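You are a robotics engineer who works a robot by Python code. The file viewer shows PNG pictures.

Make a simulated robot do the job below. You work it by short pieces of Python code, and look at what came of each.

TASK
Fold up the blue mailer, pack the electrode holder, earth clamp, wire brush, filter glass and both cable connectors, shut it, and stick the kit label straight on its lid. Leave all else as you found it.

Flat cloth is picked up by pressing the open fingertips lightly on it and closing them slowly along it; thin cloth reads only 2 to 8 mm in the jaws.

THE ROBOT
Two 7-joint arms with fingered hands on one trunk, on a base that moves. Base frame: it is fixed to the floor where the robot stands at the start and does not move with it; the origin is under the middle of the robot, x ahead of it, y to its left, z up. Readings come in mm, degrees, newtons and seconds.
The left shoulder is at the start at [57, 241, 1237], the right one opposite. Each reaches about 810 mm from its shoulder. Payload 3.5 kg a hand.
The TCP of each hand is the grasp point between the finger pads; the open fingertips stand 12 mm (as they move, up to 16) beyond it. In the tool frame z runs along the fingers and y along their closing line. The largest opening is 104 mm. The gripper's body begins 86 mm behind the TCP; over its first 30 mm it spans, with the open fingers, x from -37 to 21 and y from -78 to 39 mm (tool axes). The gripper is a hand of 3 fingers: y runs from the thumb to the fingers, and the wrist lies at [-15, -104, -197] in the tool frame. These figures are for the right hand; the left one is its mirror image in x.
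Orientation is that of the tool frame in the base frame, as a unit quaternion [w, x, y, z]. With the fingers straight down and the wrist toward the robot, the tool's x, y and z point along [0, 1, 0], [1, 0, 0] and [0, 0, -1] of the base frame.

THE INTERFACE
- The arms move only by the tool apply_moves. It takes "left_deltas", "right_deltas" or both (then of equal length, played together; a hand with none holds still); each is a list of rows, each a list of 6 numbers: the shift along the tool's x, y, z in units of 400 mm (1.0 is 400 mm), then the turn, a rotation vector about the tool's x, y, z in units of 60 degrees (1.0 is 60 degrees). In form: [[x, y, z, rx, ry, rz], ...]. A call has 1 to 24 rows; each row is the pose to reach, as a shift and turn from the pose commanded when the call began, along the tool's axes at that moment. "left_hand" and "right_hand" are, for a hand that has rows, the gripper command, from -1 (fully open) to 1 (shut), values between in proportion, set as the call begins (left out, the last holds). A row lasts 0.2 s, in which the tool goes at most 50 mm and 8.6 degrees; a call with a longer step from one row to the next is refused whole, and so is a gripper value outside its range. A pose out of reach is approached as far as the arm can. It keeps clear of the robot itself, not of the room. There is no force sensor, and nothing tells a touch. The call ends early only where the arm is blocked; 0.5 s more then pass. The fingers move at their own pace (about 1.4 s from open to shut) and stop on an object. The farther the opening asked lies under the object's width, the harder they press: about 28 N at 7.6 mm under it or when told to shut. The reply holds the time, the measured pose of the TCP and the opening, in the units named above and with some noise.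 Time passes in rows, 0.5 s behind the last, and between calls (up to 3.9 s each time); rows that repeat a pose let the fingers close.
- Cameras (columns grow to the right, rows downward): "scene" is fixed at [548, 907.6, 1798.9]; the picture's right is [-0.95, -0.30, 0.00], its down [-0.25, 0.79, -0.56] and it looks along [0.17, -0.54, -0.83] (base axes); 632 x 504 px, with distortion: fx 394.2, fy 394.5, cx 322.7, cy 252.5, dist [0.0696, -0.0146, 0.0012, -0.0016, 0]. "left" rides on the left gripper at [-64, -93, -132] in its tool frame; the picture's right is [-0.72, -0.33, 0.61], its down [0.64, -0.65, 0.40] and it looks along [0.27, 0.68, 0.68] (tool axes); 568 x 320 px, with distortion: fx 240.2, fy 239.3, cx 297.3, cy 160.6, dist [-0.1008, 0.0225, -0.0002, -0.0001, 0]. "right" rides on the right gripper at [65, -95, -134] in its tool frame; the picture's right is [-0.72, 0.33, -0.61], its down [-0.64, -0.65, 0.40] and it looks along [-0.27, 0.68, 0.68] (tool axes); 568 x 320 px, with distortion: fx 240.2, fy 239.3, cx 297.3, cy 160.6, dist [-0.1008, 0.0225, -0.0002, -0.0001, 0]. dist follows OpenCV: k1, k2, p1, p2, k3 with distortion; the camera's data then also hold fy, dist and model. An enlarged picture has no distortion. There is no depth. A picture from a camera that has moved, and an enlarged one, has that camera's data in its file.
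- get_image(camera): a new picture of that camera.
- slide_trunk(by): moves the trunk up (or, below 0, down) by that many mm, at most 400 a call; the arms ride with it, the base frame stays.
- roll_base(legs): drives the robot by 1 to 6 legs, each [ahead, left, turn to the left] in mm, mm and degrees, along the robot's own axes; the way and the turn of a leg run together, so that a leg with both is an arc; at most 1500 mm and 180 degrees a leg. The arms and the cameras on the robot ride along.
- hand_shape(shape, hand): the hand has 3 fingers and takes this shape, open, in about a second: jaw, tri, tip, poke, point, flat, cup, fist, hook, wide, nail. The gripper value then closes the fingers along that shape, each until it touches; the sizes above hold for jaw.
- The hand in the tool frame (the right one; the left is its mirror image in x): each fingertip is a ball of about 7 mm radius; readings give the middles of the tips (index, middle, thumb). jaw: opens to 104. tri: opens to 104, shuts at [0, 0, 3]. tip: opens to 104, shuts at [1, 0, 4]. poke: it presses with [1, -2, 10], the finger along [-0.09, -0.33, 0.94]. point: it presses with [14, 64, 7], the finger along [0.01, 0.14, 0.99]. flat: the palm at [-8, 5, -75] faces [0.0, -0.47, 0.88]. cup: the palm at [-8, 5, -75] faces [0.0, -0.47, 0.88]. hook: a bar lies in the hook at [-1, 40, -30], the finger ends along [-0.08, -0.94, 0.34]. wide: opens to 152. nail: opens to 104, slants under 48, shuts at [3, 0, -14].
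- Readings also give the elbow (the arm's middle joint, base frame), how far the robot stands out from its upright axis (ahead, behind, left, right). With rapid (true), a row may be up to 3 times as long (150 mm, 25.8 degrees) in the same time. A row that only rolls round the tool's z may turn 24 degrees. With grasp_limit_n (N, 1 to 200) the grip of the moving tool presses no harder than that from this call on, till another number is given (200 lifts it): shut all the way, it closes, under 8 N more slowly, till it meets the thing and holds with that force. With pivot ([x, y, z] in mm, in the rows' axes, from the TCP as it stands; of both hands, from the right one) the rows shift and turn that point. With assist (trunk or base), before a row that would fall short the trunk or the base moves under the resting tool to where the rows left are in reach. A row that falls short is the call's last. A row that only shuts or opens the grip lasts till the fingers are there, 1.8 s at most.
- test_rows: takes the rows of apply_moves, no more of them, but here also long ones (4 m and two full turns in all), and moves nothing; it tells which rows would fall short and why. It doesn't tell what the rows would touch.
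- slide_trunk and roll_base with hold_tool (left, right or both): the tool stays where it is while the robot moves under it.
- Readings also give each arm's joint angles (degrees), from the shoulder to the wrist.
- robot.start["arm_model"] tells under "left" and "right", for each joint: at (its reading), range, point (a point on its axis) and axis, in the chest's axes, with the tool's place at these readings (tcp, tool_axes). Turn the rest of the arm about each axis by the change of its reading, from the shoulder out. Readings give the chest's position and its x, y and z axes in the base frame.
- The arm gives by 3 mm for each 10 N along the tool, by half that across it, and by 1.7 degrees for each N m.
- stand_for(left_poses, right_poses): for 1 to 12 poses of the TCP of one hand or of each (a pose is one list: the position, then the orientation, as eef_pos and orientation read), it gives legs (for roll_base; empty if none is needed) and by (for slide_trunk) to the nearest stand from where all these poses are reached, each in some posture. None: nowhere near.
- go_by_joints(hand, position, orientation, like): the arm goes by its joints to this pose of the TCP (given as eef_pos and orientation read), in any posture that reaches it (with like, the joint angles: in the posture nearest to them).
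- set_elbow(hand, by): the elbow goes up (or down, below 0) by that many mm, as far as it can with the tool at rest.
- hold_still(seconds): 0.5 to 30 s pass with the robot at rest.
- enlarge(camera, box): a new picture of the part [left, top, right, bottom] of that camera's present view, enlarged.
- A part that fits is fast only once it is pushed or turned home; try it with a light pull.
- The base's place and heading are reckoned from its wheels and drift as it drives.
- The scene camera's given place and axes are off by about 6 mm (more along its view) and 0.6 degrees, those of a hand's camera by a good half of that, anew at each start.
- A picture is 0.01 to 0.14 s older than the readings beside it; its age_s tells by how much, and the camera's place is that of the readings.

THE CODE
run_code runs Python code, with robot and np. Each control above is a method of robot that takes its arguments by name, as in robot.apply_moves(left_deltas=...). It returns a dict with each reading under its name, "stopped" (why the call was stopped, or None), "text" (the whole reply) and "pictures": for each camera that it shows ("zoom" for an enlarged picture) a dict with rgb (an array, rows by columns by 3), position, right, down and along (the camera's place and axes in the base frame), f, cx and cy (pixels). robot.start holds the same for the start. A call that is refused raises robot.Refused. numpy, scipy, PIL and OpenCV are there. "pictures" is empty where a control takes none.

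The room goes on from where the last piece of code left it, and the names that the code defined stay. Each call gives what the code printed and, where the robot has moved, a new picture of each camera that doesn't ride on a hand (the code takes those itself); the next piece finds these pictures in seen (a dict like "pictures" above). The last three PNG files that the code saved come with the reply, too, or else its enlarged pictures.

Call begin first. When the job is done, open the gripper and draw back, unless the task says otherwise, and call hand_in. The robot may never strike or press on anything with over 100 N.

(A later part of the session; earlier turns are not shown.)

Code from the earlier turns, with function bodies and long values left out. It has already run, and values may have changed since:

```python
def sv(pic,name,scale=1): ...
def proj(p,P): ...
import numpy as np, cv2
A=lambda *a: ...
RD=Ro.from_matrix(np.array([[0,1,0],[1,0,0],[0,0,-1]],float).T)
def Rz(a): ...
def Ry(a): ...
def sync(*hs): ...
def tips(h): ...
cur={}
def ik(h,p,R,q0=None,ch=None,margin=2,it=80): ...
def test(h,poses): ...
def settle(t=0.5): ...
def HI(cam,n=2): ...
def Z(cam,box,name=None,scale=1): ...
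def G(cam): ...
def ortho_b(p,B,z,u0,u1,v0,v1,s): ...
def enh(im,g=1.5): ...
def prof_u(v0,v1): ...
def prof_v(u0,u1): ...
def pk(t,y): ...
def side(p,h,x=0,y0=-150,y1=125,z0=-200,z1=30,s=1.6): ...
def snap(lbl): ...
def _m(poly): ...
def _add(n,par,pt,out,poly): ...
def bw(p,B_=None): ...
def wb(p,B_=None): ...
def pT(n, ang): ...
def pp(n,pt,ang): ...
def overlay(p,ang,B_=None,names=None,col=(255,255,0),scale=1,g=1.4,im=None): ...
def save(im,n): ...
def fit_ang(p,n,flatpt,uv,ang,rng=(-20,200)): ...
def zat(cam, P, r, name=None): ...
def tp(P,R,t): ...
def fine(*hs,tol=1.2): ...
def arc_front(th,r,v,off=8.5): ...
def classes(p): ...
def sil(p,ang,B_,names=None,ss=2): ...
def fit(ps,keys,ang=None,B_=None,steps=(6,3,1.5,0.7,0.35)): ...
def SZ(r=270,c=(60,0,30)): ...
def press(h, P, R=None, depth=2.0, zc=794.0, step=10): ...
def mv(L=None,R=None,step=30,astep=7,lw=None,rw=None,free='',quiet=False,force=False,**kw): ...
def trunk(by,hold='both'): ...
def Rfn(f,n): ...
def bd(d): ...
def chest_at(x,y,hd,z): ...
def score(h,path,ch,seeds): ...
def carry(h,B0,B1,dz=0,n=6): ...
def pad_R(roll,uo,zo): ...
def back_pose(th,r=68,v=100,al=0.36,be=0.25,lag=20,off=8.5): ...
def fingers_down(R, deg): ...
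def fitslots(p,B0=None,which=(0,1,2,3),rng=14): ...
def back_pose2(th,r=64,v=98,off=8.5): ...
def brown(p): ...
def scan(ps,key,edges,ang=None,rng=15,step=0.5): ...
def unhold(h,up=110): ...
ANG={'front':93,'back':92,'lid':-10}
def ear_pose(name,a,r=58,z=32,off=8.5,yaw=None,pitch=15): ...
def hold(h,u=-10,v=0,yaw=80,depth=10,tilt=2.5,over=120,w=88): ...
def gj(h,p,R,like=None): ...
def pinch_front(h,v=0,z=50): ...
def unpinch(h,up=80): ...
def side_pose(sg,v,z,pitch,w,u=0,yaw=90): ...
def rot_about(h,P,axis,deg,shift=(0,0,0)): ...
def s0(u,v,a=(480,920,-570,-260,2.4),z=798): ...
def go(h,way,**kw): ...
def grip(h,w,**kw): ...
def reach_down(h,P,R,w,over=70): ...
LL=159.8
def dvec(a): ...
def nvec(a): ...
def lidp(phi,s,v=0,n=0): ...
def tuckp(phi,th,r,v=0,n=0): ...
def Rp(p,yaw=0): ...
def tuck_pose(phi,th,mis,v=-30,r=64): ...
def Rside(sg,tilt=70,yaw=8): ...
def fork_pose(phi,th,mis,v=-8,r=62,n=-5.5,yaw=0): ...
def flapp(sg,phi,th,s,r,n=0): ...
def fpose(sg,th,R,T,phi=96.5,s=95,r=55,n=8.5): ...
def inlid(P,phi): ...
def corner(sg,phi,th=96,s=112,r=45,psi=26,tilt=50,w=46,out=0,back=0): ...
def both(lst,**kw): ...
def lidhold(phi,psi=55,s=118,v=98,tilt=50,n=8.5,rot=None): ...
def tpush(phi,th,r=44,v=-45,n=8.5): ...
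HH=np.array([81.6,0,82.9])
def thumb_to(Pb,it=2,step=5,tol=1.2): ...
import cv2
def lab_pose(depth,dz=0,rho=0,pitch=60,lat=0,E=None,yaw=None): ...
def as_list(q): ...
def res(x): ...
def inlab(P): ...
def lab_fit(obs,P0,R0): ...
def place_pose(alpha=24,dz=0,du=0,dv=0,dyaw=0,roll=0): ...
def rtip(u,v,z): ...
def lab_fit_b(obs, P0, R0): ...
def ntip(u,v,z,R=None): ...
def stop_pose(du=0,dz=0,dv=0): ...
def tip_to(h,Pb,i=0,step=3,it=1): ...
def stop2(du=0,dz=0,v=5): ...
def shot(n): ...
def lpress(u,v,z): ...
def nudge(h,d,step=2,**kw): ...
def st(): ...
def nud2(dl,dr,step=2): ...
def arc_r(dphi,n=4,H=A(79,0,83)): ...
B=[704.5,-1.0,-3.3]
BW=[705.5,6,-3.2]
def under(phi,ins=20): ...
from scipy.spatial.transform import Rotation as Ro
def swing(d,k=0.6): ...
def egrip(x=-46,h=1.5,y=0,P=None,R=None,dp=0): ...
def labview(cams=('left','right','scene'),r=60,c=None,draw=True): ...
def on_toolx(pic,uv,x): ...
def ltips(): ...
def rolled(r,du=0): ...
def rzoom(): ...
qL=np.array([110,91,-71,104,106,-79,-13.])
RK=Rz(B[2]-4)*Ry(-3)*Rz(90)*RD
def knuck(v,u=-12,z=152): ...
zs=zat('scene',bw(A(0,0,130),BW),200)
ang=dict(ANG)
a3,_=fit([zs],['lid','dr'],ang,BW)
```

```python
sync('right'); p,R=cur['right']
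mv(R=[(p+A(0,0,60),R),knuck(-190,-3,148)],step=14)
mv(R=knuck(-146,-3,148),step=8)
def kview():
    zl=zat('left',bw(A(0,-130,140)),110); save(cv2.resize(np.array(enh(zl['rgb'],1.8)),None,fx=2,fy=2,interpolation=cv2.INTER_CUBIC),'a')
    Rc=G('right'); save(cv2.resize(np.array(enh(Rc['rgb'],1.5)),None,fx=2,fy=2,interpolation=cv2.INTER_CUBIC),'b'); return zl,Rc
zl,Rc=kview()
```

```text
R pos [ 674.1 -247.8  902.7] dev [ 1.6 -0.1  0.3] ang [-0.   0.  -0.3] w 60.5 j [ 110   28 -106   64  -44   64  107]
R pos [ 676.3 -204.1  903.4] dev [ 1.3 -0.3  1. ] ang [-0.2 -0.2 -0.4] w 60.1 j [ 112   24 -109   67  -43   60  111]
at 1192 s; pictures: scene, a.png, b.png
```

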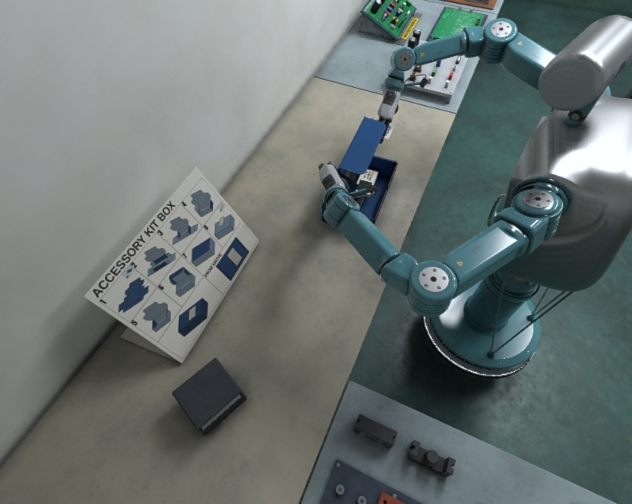

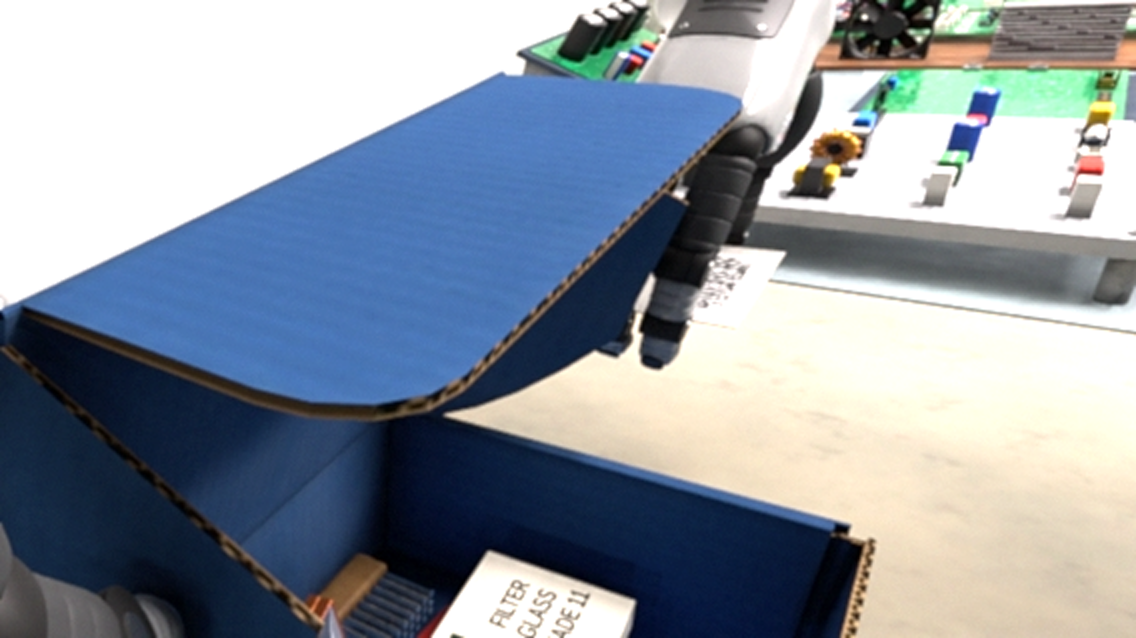

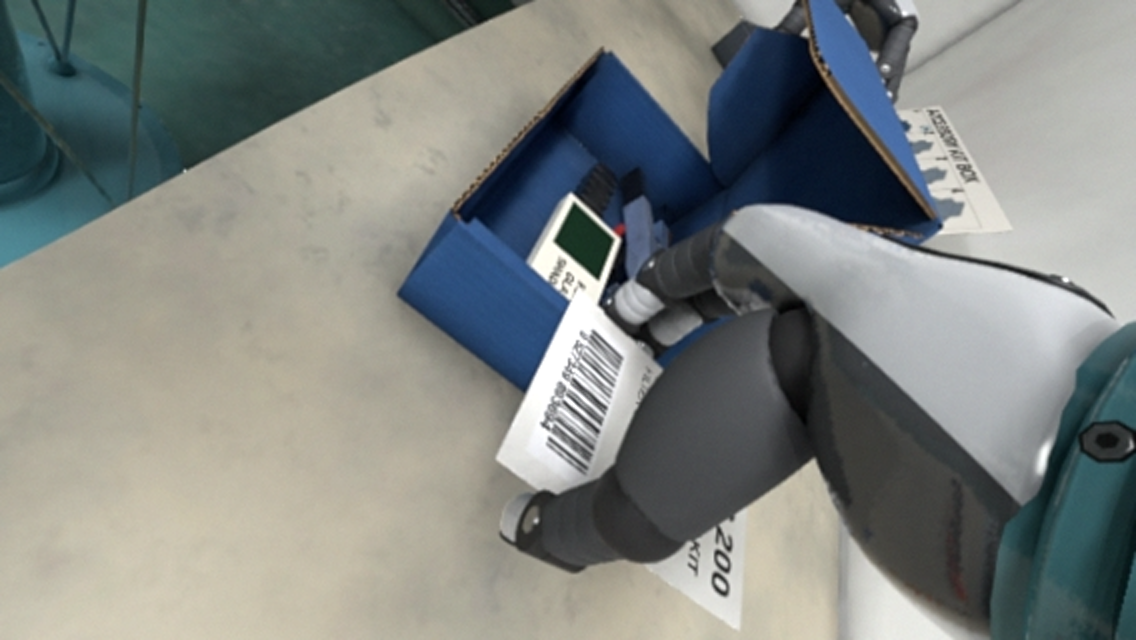

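```python
mv(R=knuck(-119,1,150),step=4)
zl,Rc=kview()
def draw_flap(z,sg,phi,ths,name,g=1.8):
    im=cv2.resize(np.array(enh(z['rgb'],g)),None,fx=2,fy=2,interpolation=cv2.INTER_CUBIC)
    for th,col in zip(ths,[(255,0,0),(0,255,0),(255,255,0)]):
        pts=[bw(flapp(sg,phi,th,s,r)) for s,r in ((2,0),(9.8,22.5),(27.5,43.5),(70.5,72),(127.5,72),(152.8,0))]
        q=(proj(z,pts)*2+.5).astype(np.int32); cv2.polylines(im,[q],False,col,1)
    save(im,name)
draw_flap(zl,-1,75.5,(80,90,100),'a')
```

```text
R pos [ 682.6 -177.2  905.3] dev [ 2.  -0.2  0.9] ang [-0.2 -0.2 -0.4] w 59.9 j [ 112   20 -108   65  -43   59  113]
at 1194 s; pictures: scene, b.png, a.png
```

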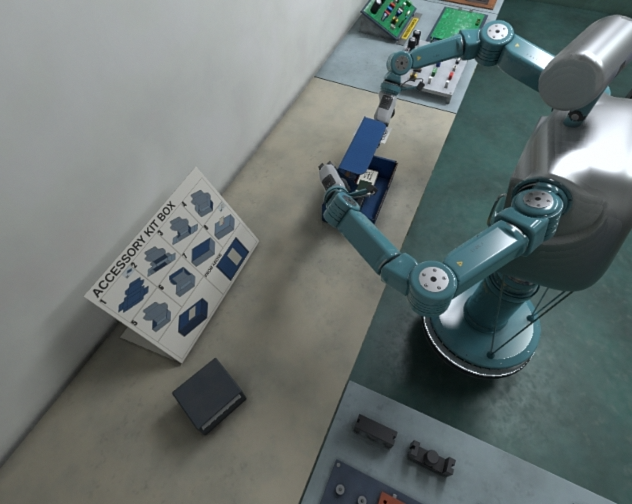

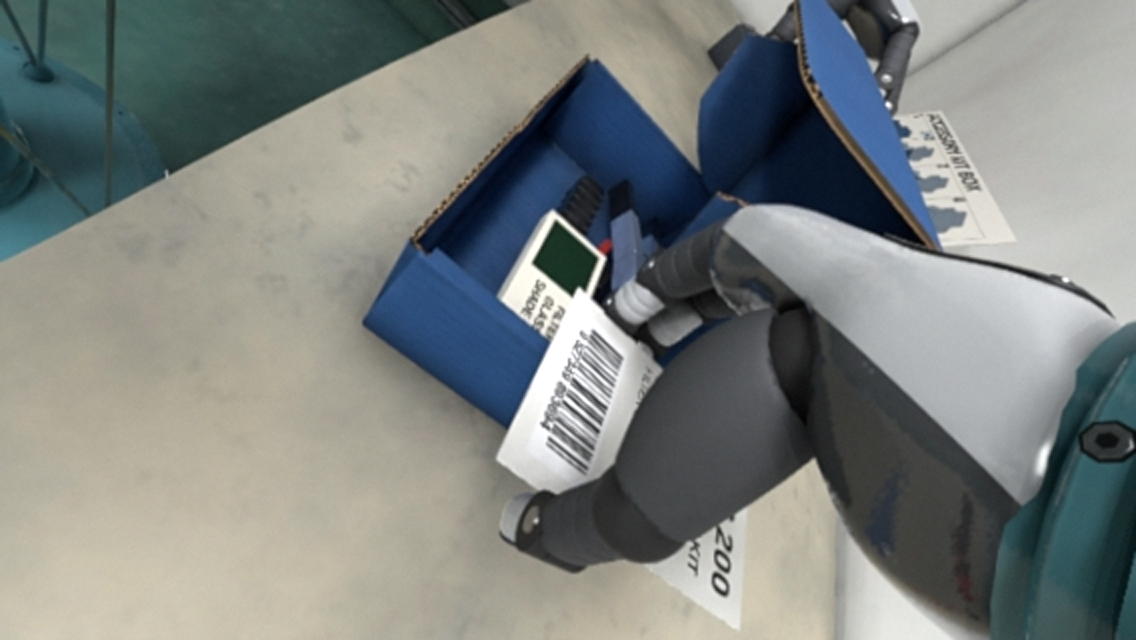

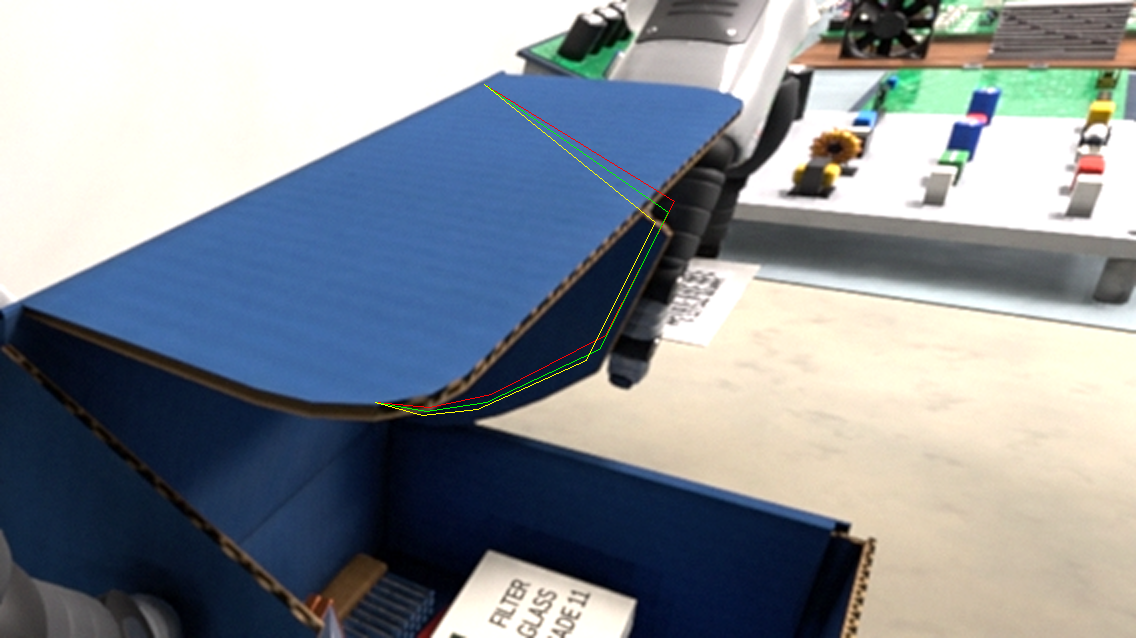

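```python
mv(L=[corner(1,p) for p in (70,66,62,58,54)],step=4)
zl,Rc=kview()
zs=zat('scene',bw(A(0,0,130),BW),200); save(enh(zs['rgb'],1.5),'c')
```

```text
L pos [713.9 111.9 944.1] dev [ 1.7 -1.6 -1.1] ang [-0.3  0.1  0.2] w 46.4 j [ 71  77 -69 109 143 -17 -37]
at 1197 s; pictures: scene, a.png, b.png, c.png
```

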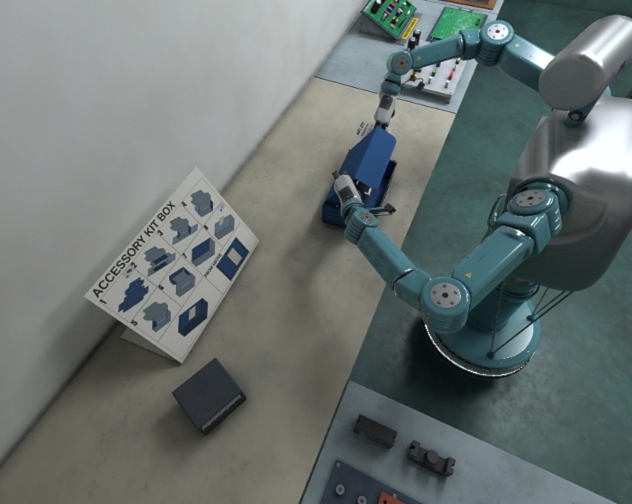

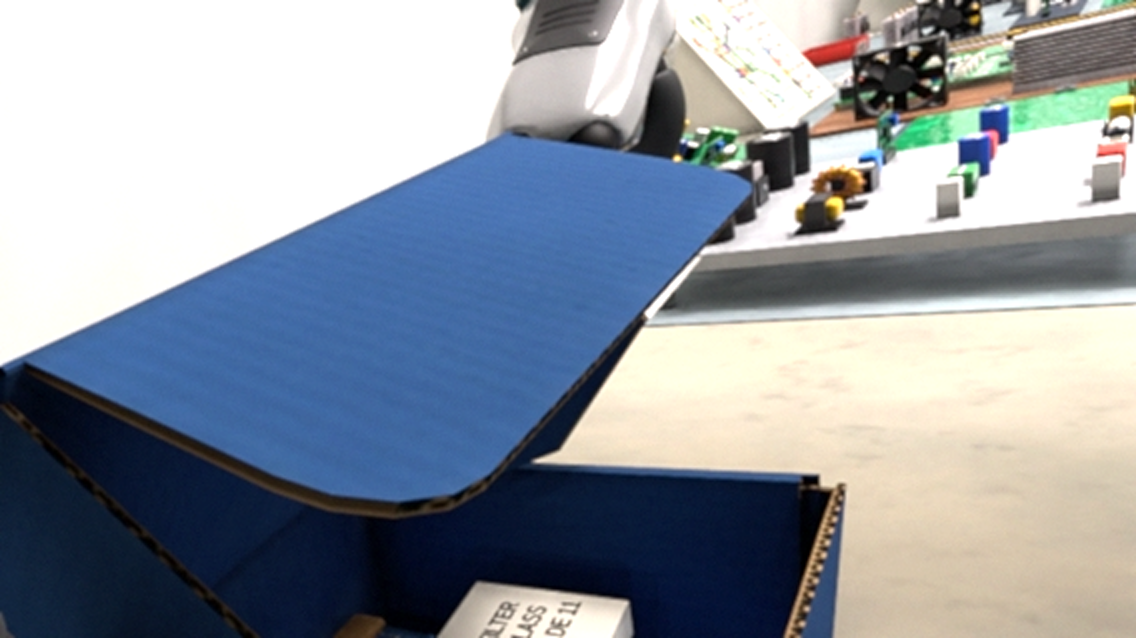

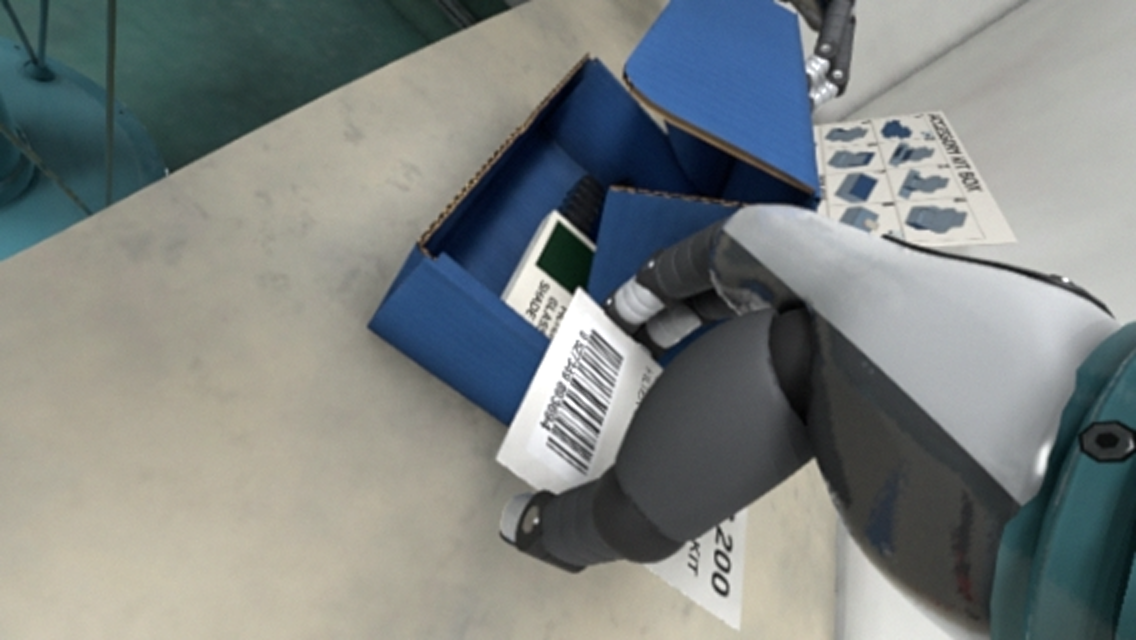

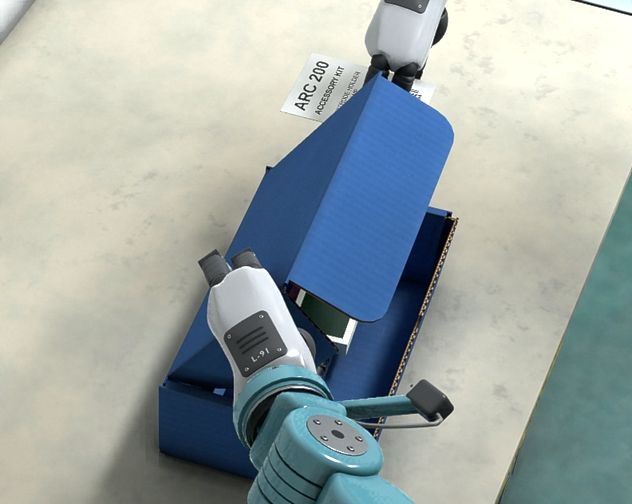

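```python
mv(R=knuck(-150,0,150),step=6)
mv(R=[knuck(-200,-60,150),knuck(-200,-70,100)],step=14)
Rc=G('right'); save(cv2.resize(np.array(enh(Rc['rgb'],1.5)),None,fx=2,fy=2,interpolation=cv2.INTER_CUBIC),'b')
zs=zat('scene',bw(A(0,0,110),BW),200)
ang=dict(ANG); ang.update(lid=35,tuck=82,dl=92,dr=89)
a3,BW2=fit([zs],['lid','tuck'],ang,BW); print(a3['lid'],a3['tuck'],BW2)
save(overlay(zs,a3,BW2,scale=2,g=1.5),'a')
zr=zat('right',bw(A(30,-125,90)),70); save(cv2.resize(np.array(enh(zr['rgb'],1.6)),None,fx=2,fy=2,interpolation=cv2.INTER_CUBIC),'c')
```

```text
R pos [ 679.3 -207.4  904. ] dev [ 1.5  0.5 -0.4] ang [-0.2 -0.1 -0.3] w 60.2 j [ 112   24 -108   65  -43   61  111]
R pos [ 606.7 -254.9  855. ] dev [ 1.7 -1.1  0.6] ang [-0.2 -0.1 -0.3] w 60.2 j [ 111   40 -112   87  -49   52  111]
34.3 79.5 [705.5, 6.0, -3.2]
at 1202 s; pictures: scene, b.png, a.png, c.png
```

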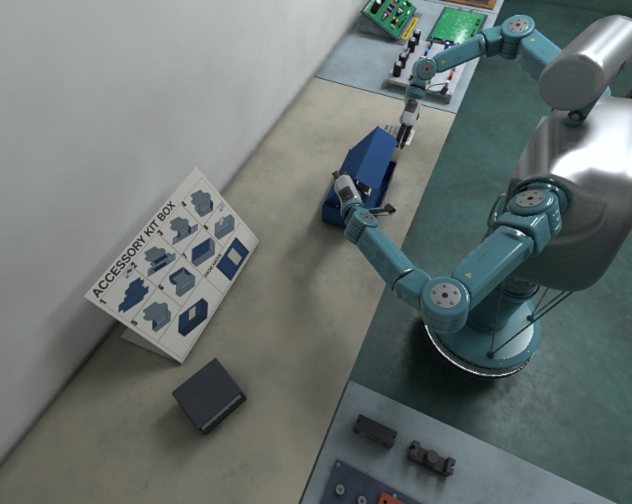

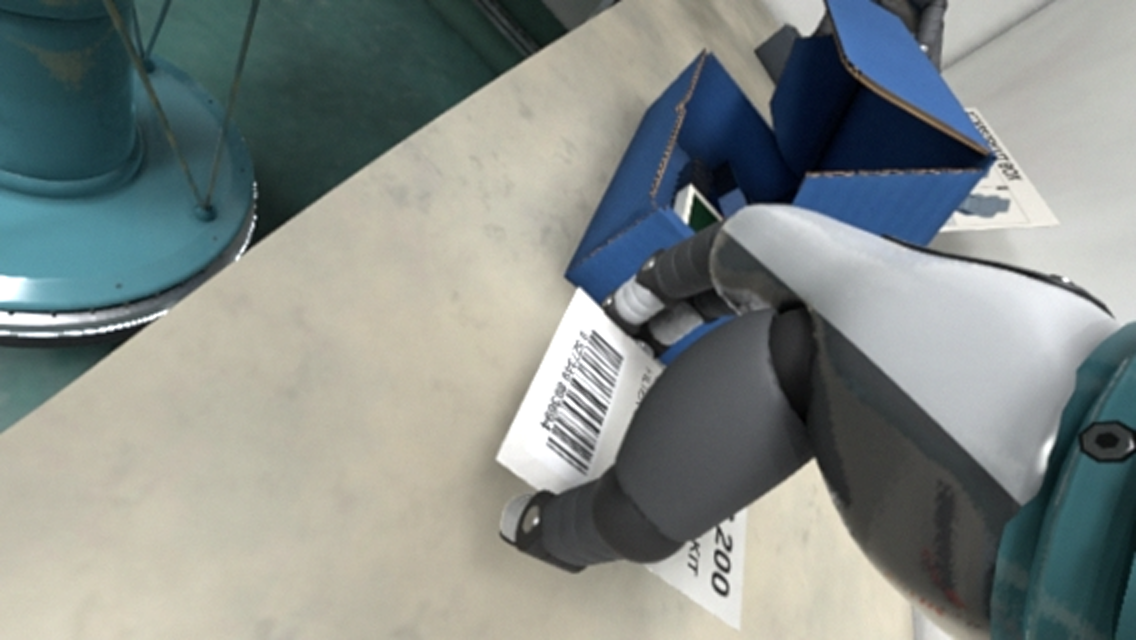

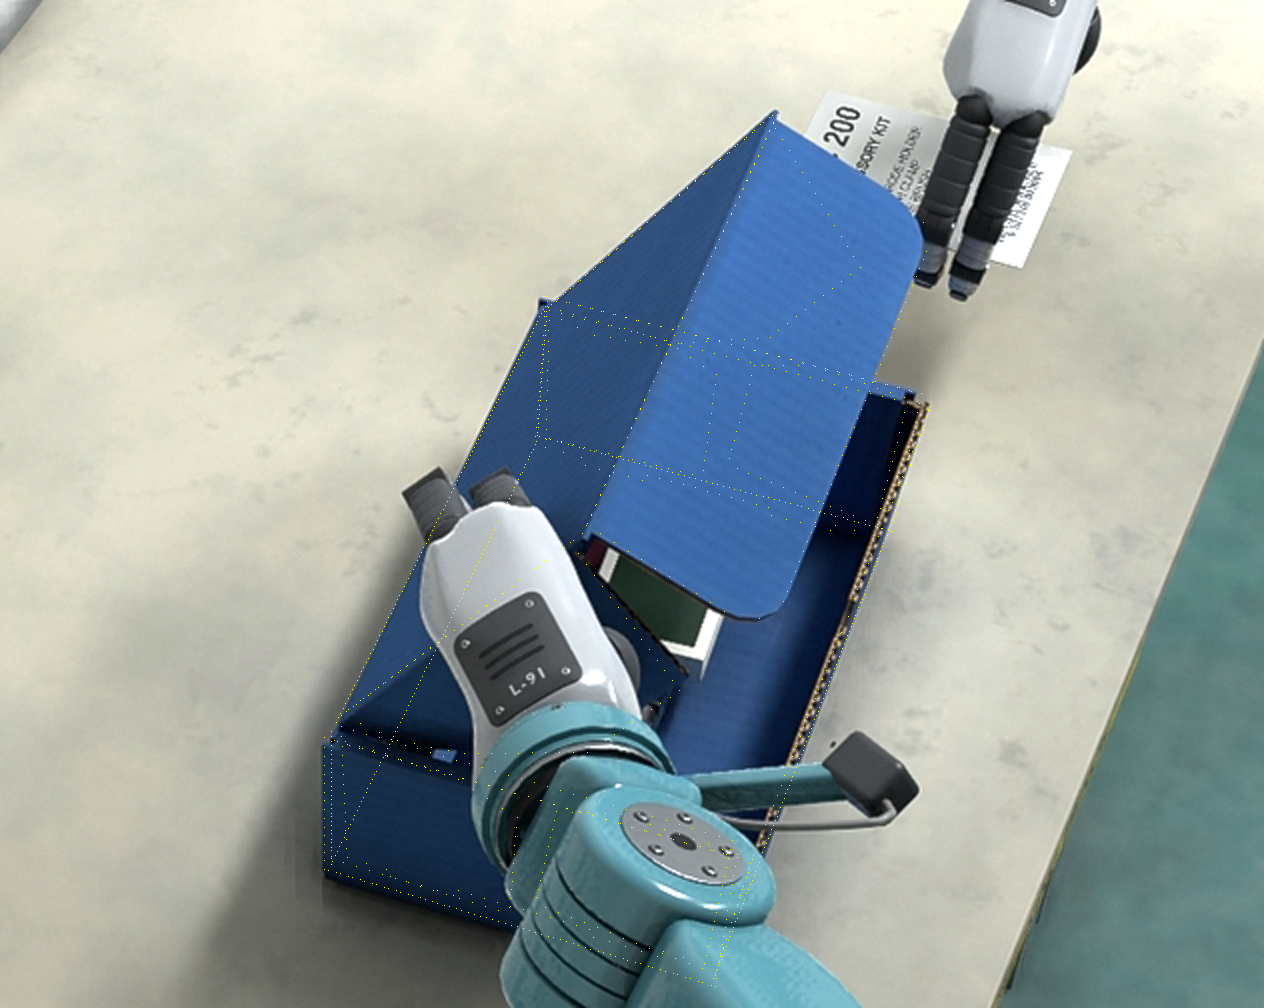

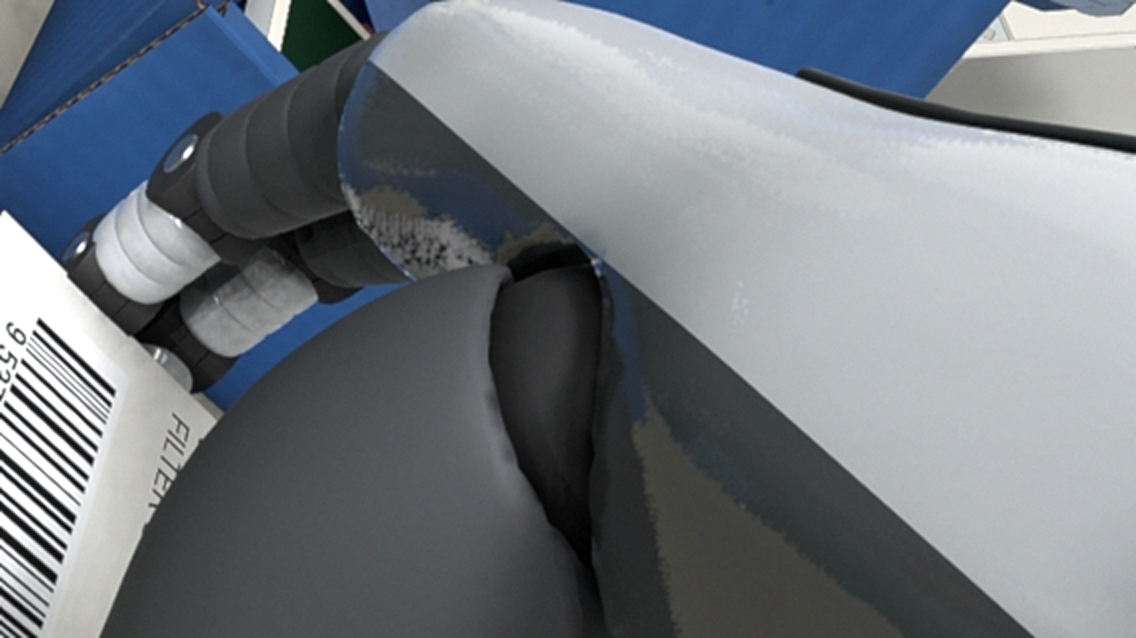

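```python
BW=[706.3,6.5,-2.8]; B=[705.3,-0.5,-2.9]
draw_flap(Rc,-1,55.7,(75,90),'a',1.5)
mv(R=knuck(-230,30,190),step=14)
Rc=G('right'); draw_flap(Rc,-1,55.7,(75,90),'b',1.5)
```

```text
R pos [ 707.3 -289.1  946.2] dev [ 1.8 -0.2  1.8] ang [-0.   0.  -0.3] w 60.2 j [ 111   20 -104   40  -40   79   98]
at 1204 s; pictures: scene, a.png, b.png
```

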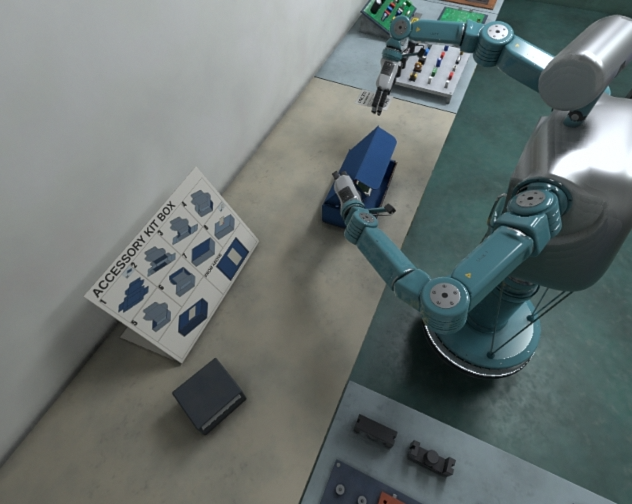

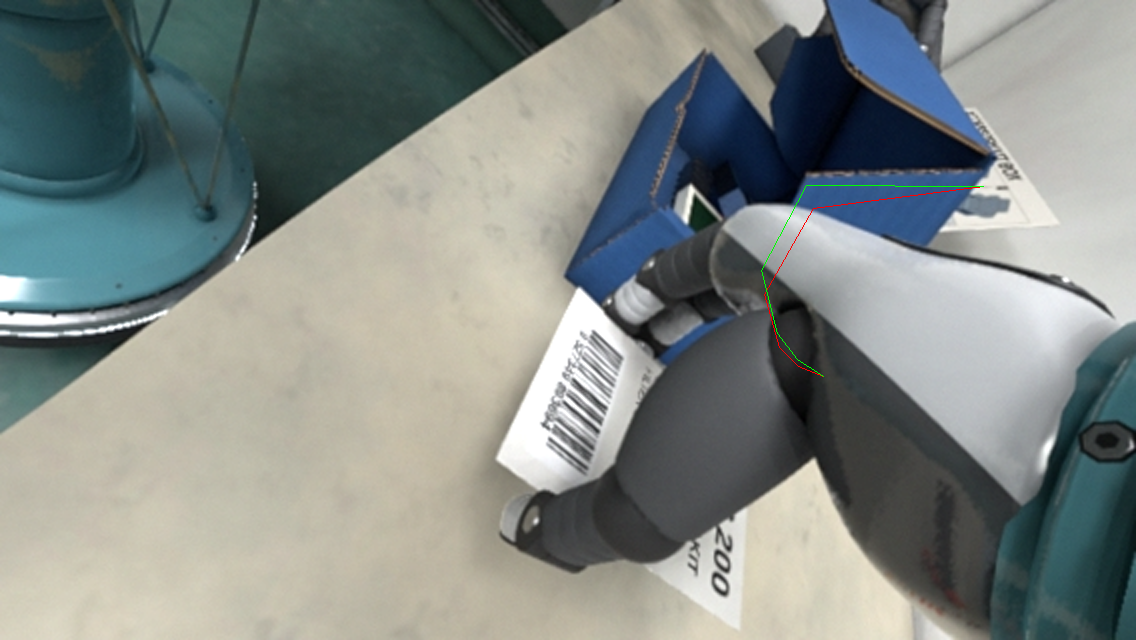

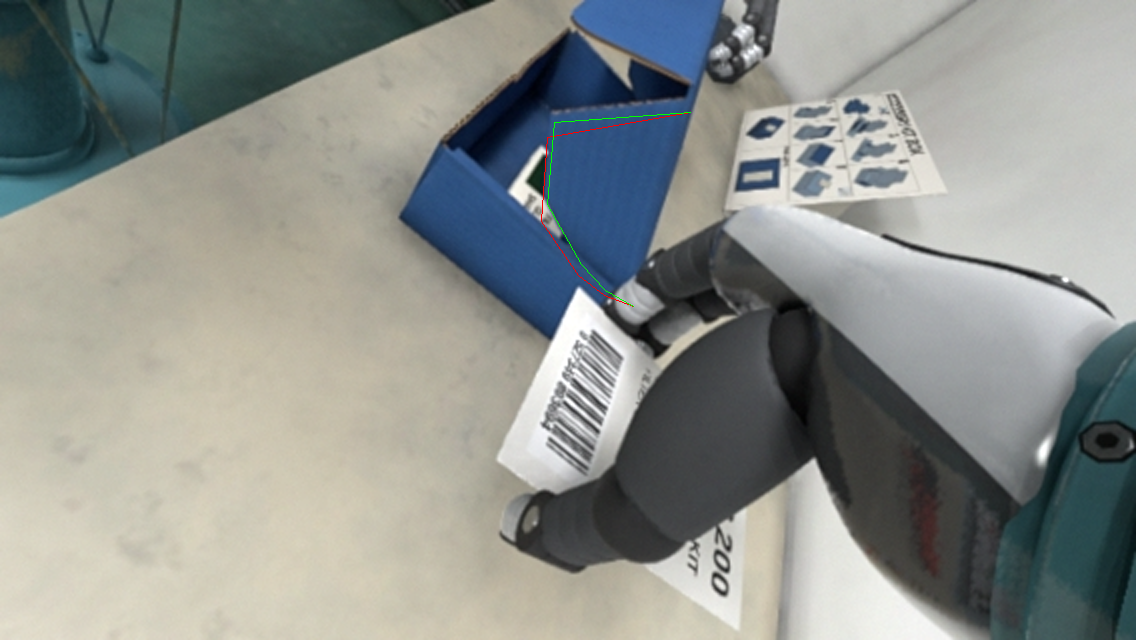

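```python
mv(R=knuck(-235,-10,120),step=14)
sync('left'); pL,RL=cur['left']; tI=wb(tips('left')[0]); offI=RL.inv().apply(tips('left')[0]-pL); print(tI,offI)
def larc(d,k=0.3,n=0,dv=0):
    t=HH+Ry(-d).apply(tI-HH)+n*nvec(55.7-d)+A(0,dv,0); R=Rz(B[2])*Ry(-d*k)*Rz(-B[2])*RL
    return tp(bw(t),R,offI)
print(wb(larc(24)[0]))
mv(L=[larc(d,dv=3*d/24) for d in (6,12,18,24)],step=6)
zs=zat('scene',bw(A(0,0,110),BW),200); save(enh(zs['rgb'],1.5),'a')
settle(1.5)
mv(L=[larc(d,dv=8) for d in (18,12,6)],step=8)
sv(G('right'),'b',2)
```

```text
R pos [ 666.6 -291.8  876.8] dev [1.3 0.1 2.4] ang [-0.2 -0.1 -0.3] w 60.2 j [ 108   31 -108   62  -42   65  100]
[ 19.6  93.3 180. ] [-5.9 30.8  4.3]
[-31.2 113.2 128.3]
L pos [682.7 118.6 907.1] dev [ 2.7  1.5 -1.2] ang [ 0.5  0.1 -0. ] w 45.8 j [ 30  76 -34 114 147 -13 -56]
L pos [704.5 120.7 936.8] dev [ 1.6 -0.3  0.3] ang [ 0.3 -0.1 -0.2] w 45.8 j [ 50  77 -47 110 136 -19 -36]
at 1212 s; pictures: scene, a.png, b.png
```

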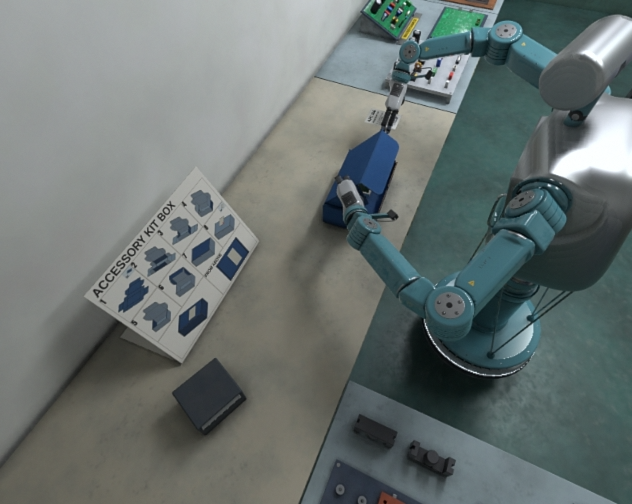

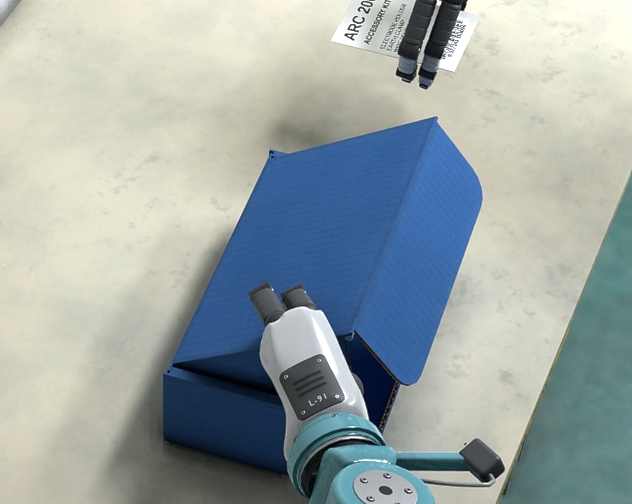

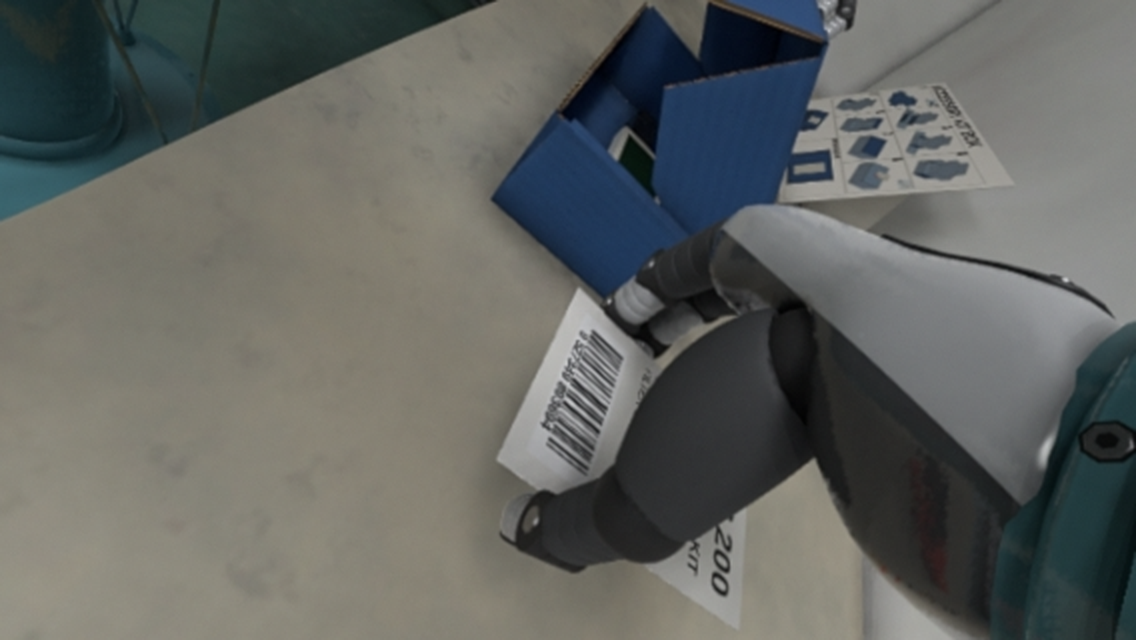

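```python
def lidfit(l0,t0,n='a',keys=('lid','tuck')):
    zs=zat('scene',bw(A(0,0,110),BW),200)
    ang=dict(ANG); ang.update(lid=l0,tuck=t0,dl=89,dr=89)
    a3,_=fit([zs],list(keys),ang,BW); print('phi',90-a3['lid'],'tuck',a3['tuck'])
    save(overlay(zs,a3,BW,scale=2,g=1.5),n); return a3
mv(L=[larc(d,dv=10) for d in (3,0)],step=5); settle(0.5)
a3=lidfit(38,80); sv(G('right'),'b',2)
```

```text
L pos [713.8 120.9 944. ] dev [ 1.5 -1.6 -0.1] ang [ 0.2 -0.2 -0.3] w 46.1 j [ 53  76 -48 108 134 -22 -31]
phi 51.2 tuck 79.7
at 1214 s; pictures: scene, a.png, b.png
```

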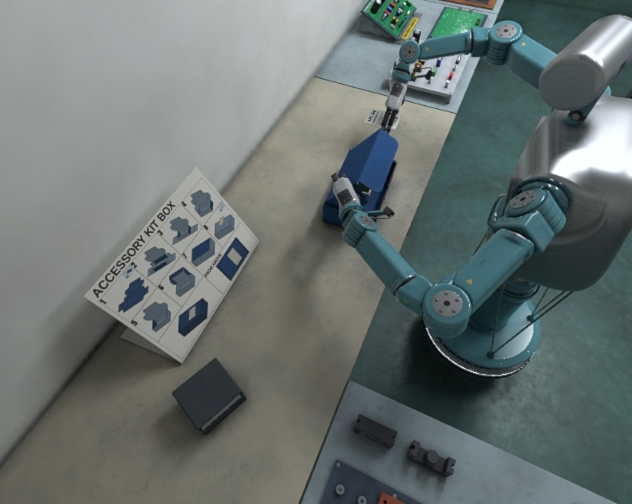

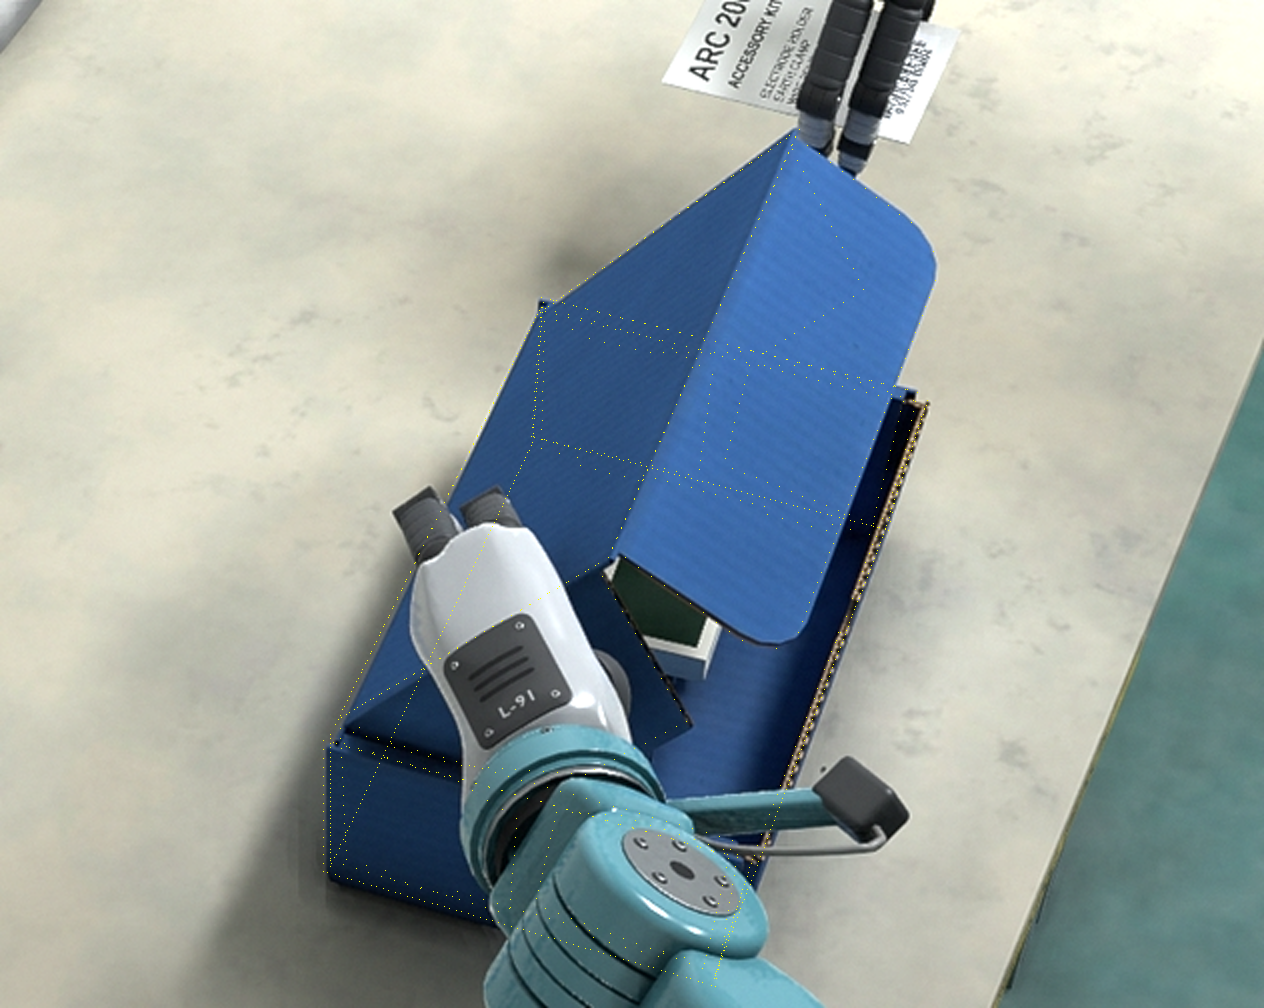

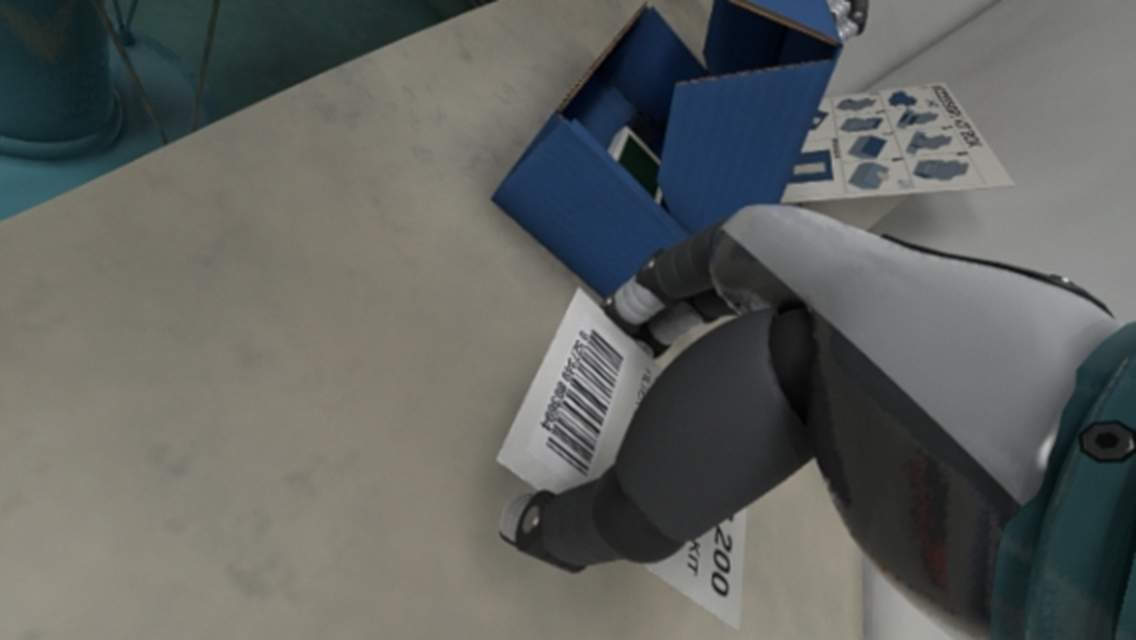

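```python
def fork(phi,th,r=55,d=40,v=3,nf=9,nt=8.5):
    F=lidp(phi,LL-d,v,nf); T=tuckp(phi,th,r,v,nt)
    y=(F-T)/np.linalg.norm(F-T); x=A(0,1,0); z=np.cross(x,y)
    R=Rz(B[2])*Ro.from_matrix(np.array([x,y,z]).T)
    return (bw((F+T)/2-3.5*z),R), np.linalg.norm(F-T)-15
mv(L=larc(0,dv=60,n=10),step=12)
sync('left'); q0=np.array([110,60,-90,110,60,-60,0.])
for phi,th,kw in ((52,80,dict(nf=22,nt=26)),(40,80,dict(nt=12)),(40,106,{}),(22,106,{})):
    (p,R),w=fork(phi,th,**kw); print(phi,th,np.round(p),round(w,1),np.round(R.apply([0,0,1]),2))
    for qq in (q0,np.array([53,76,-48,108,134,-22,-31.]),np.array([91,45,-75,90,45,-95,100.])):
        q,e=ik('left',p,R,qq); print('   ',np.round(q),round(e,1))
print({i:robot.start['arm_model']['left'][k] for i,k in enumerate(robot.start['arm_model']['left']) if k!='x'} if False else [j['range'] for j in robot.start['arm_model']['left']['joints']] if 'joints' in robot.start['arm_model']['left'] else robot.start['arm_model']['left'].keys())
```

```text
L pos [725.2 171.  949.4] dev [ 2.1 -1.  -0.3] ang [ 0.1 -0.3 -0.2] w 46.1 j [ 46  78 -39 101 146 -30 -43]
52 80 [680.   4. 982.] 88.8 [-0.1  0.  -1. ]
    [109.  33. -81. 104.  70. -96.  80.] 0.0
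    [ 101.   31.  -72.  104.   64. -102.   77.] 0.0
    [ 101.   31.  -72.  104.   64. -102.   77.] 0.0
40 80 [658.   5. 947.] 71.6 [ 0.1 -0.  -1. ]
    [ 102.   35.  -83.  121.   51. -100.   92.] 0.1
    [  90.   32.  -70.  121.   44. -107.   84.] 0.0
    [  97.   34.  -78.  121.   48. -103.   89.] 0.1
40 106 [666.   4. 936.] 57.2 [ 0.4 -0.  -0.9]
    [  93.   34.  -86.  130.   23. -106.   95.] 0.0
    [  75.   30.  -67.  130.   11. -111.   78.] 0.0
    [  95.   34.  -88.  130.   24. -105.   97.] 0.0
22 106 [650.   5. 895.] 57.2 [ 0.7 -0.  -0.8]
    [  75.   32.  -93.  132.  -17. -111.   92.] 0.3
    [ 69.  32. -88. 132. 159. 110. -93.] 0.0
    [  83.   31. -101.  132.  -12. -113.  100.] 0.2
dict_keys(['at', 'range', 'point', 'axis', 'slides', 'tcp', 'tool_axes'])
at 1215 s; pictures: scene
```

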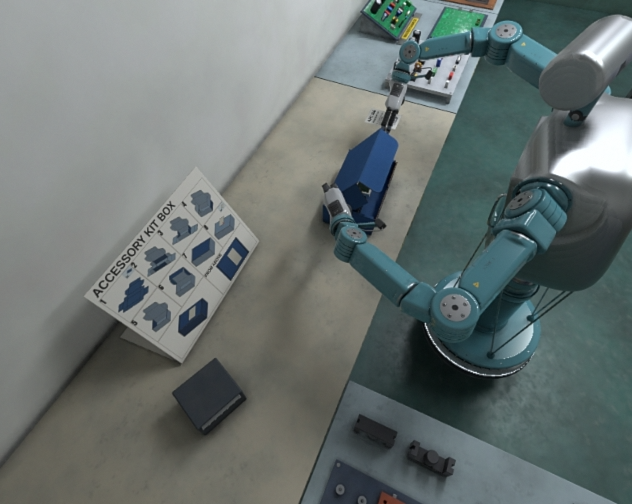

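```python
print(robot.start['arm_model']['left']['range'])
def fork(phi,th,r=55,d=40,v=3,nf=9,nt=8.5,g=30):
    F=lidp(phi,LL-d,v,nf+11*np.sin(np.radians(g))*0.45); T=tuckp(phi,th,r,v,nt)
    y=(F-T)/np.linalg.norm(F-T); x=A(0,1,0); z=np.cross(x,y)
    R=Rz(B[2])*Ro.from_matrix(np.array([x,y,z]).T)*Ry(-g)
    return (bw((F+T)/2)-R.apply([0,0,3.5]),R), np.linalg.norm(F-T)-15
for g in (25,35):
  for phi,th,kw in ((52,80,dict(nf=22,nt=26)),(40,80,dict(nt=12)),(40,106,{}),(22,106,{})):
    (p,R),w=fork(phi,th,g=g,**kw); q,e=ik('left',p,R,np.array([70,50,-60,110,80,-70,40.])); print(g,phi,th,np.round(p),round(w,1),np.round(R.apply([0,0,1]),2),np.round(q),round(e,1))
f0=fork(52,80,nf=22,nt=26,g=30)[0]
way=[(bw(A(-10,170,235)),cur['left'][1]),(f0[0]+A(0,40,50),f0[1]),f0,fork(40,80,nt=12)[0],fork(40,106)[0],fork(22,106)[0]]
print(test('left',way))
```

```text
[[-66.0, 170.0], [-23.0, 147.0], [-147.0, 147.0], [2.0, 144.0], [-164.0, 164.0], [-115.0, 115.0], [-172.0, 172.0]]
25 52 80 [681.   5. 982.] 90.3 [-0.1 -0.4 -0.9] [ 86.  44. -57. 115.  63. -86.  84.] 0.1
25 40 80 [658.   6. 947.] 73.1 [ 0.1 -0.4 -0.9] [ 76.  48. -59. 130.  41. -83.  90.] 0.0
25 40 106 [667.   6. 937.] 59.1 [ 0.3 -0.4 -0.8] [ 63.  48. -59. 137.  13. -79.  90.] 0.0
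25 22 106 [650.   7. 896.] 59.1 [ 0.6 -0.5 -0.7] [ 39.  45. -59. 137. -27. -68.  90.] 0.3
35 52 80 [681.   6. 982.] 90.8 [-0.1 -0.6 -0.8] [ 80.  49. -54. 118.  63. -76.  87.] 0.2
35 40 80 [659.   7. 947.] 73.6 [ 0.1 -0.6 -0.8] [ 68.  53. -54. 132.  40. -70.  93.] 0.0
35 40 106 [668.   6. 937.] 59.7 [ 0.3 -0.6 -0.8] [ 54.  52. -52. 136.  12. -64.  92.] 0.0
35 22 106 [651.   7. 896.] 59.7 [ 0.5 -0.6 -0.6] [ 27.  47. -45. 135. -27. -49.  93.] 0.2
every row is in reach
left fingertips at the last pose, as now bent (base frame): [[672.0, -1.0, 916.0], [679.0, 14.0, 909.0], [629.0, 7.0, 874.0]]
at 1215 s; pictures: scene
```

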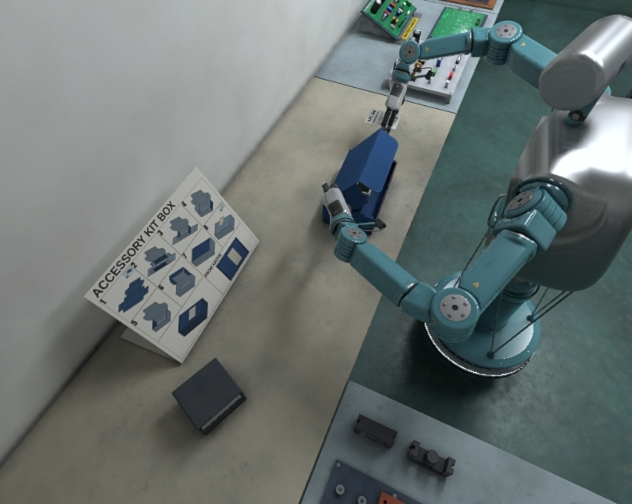

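```python
mv(L=way[0],step=20,lw=91)
mv(L=way[1],step=20)
mv(L=f0,step=10)
def ftips(phi):
    out=[]
    for t in tips('left'):
        d=wb(t)-lidp(phi,LL); out.append((round(d@dvec(phi),1),round(d[1],1),round(d@nvec(phi),1)))
    print('lid frame (a,v,n):',[tuple(map(float,o)) for o in out])
ftips(51.2)
sv(G('left'),'c',2); sv(G('right'),'b',2); a3=lidfit(39,80)
```

```text
L pos [ 702.6  171.2 1015. ] dev [-1.3  1.4  0. ] ang [ 0. -0. -0.] w 89.7 j [ 51  86 -37 108 143 -30 -31]
L pos [ 679.4   45.9 1032.4] dev [-1.4  0.4  0.2] ang [0.1 0.1 0.2] w 89.7 j [ 89  52 -51 117  72 -85  81]
L pos [681.2   4.7 982.5] dev [ 0.4 -0.8  0.3] ang [0.1 0.1 0.1] w 89.7 j [ 85  47 -57 117  64 -80  86]
lid frame (a,v,n): [(-39.0, -3.0, 28.9), (-43.9, 11.3, 21.5), (35.8, 2.2, -45.8)]
phi 51.4 tuck 44.7
at 1220 s; pictures: scene, c.png, b.png, a.png
```

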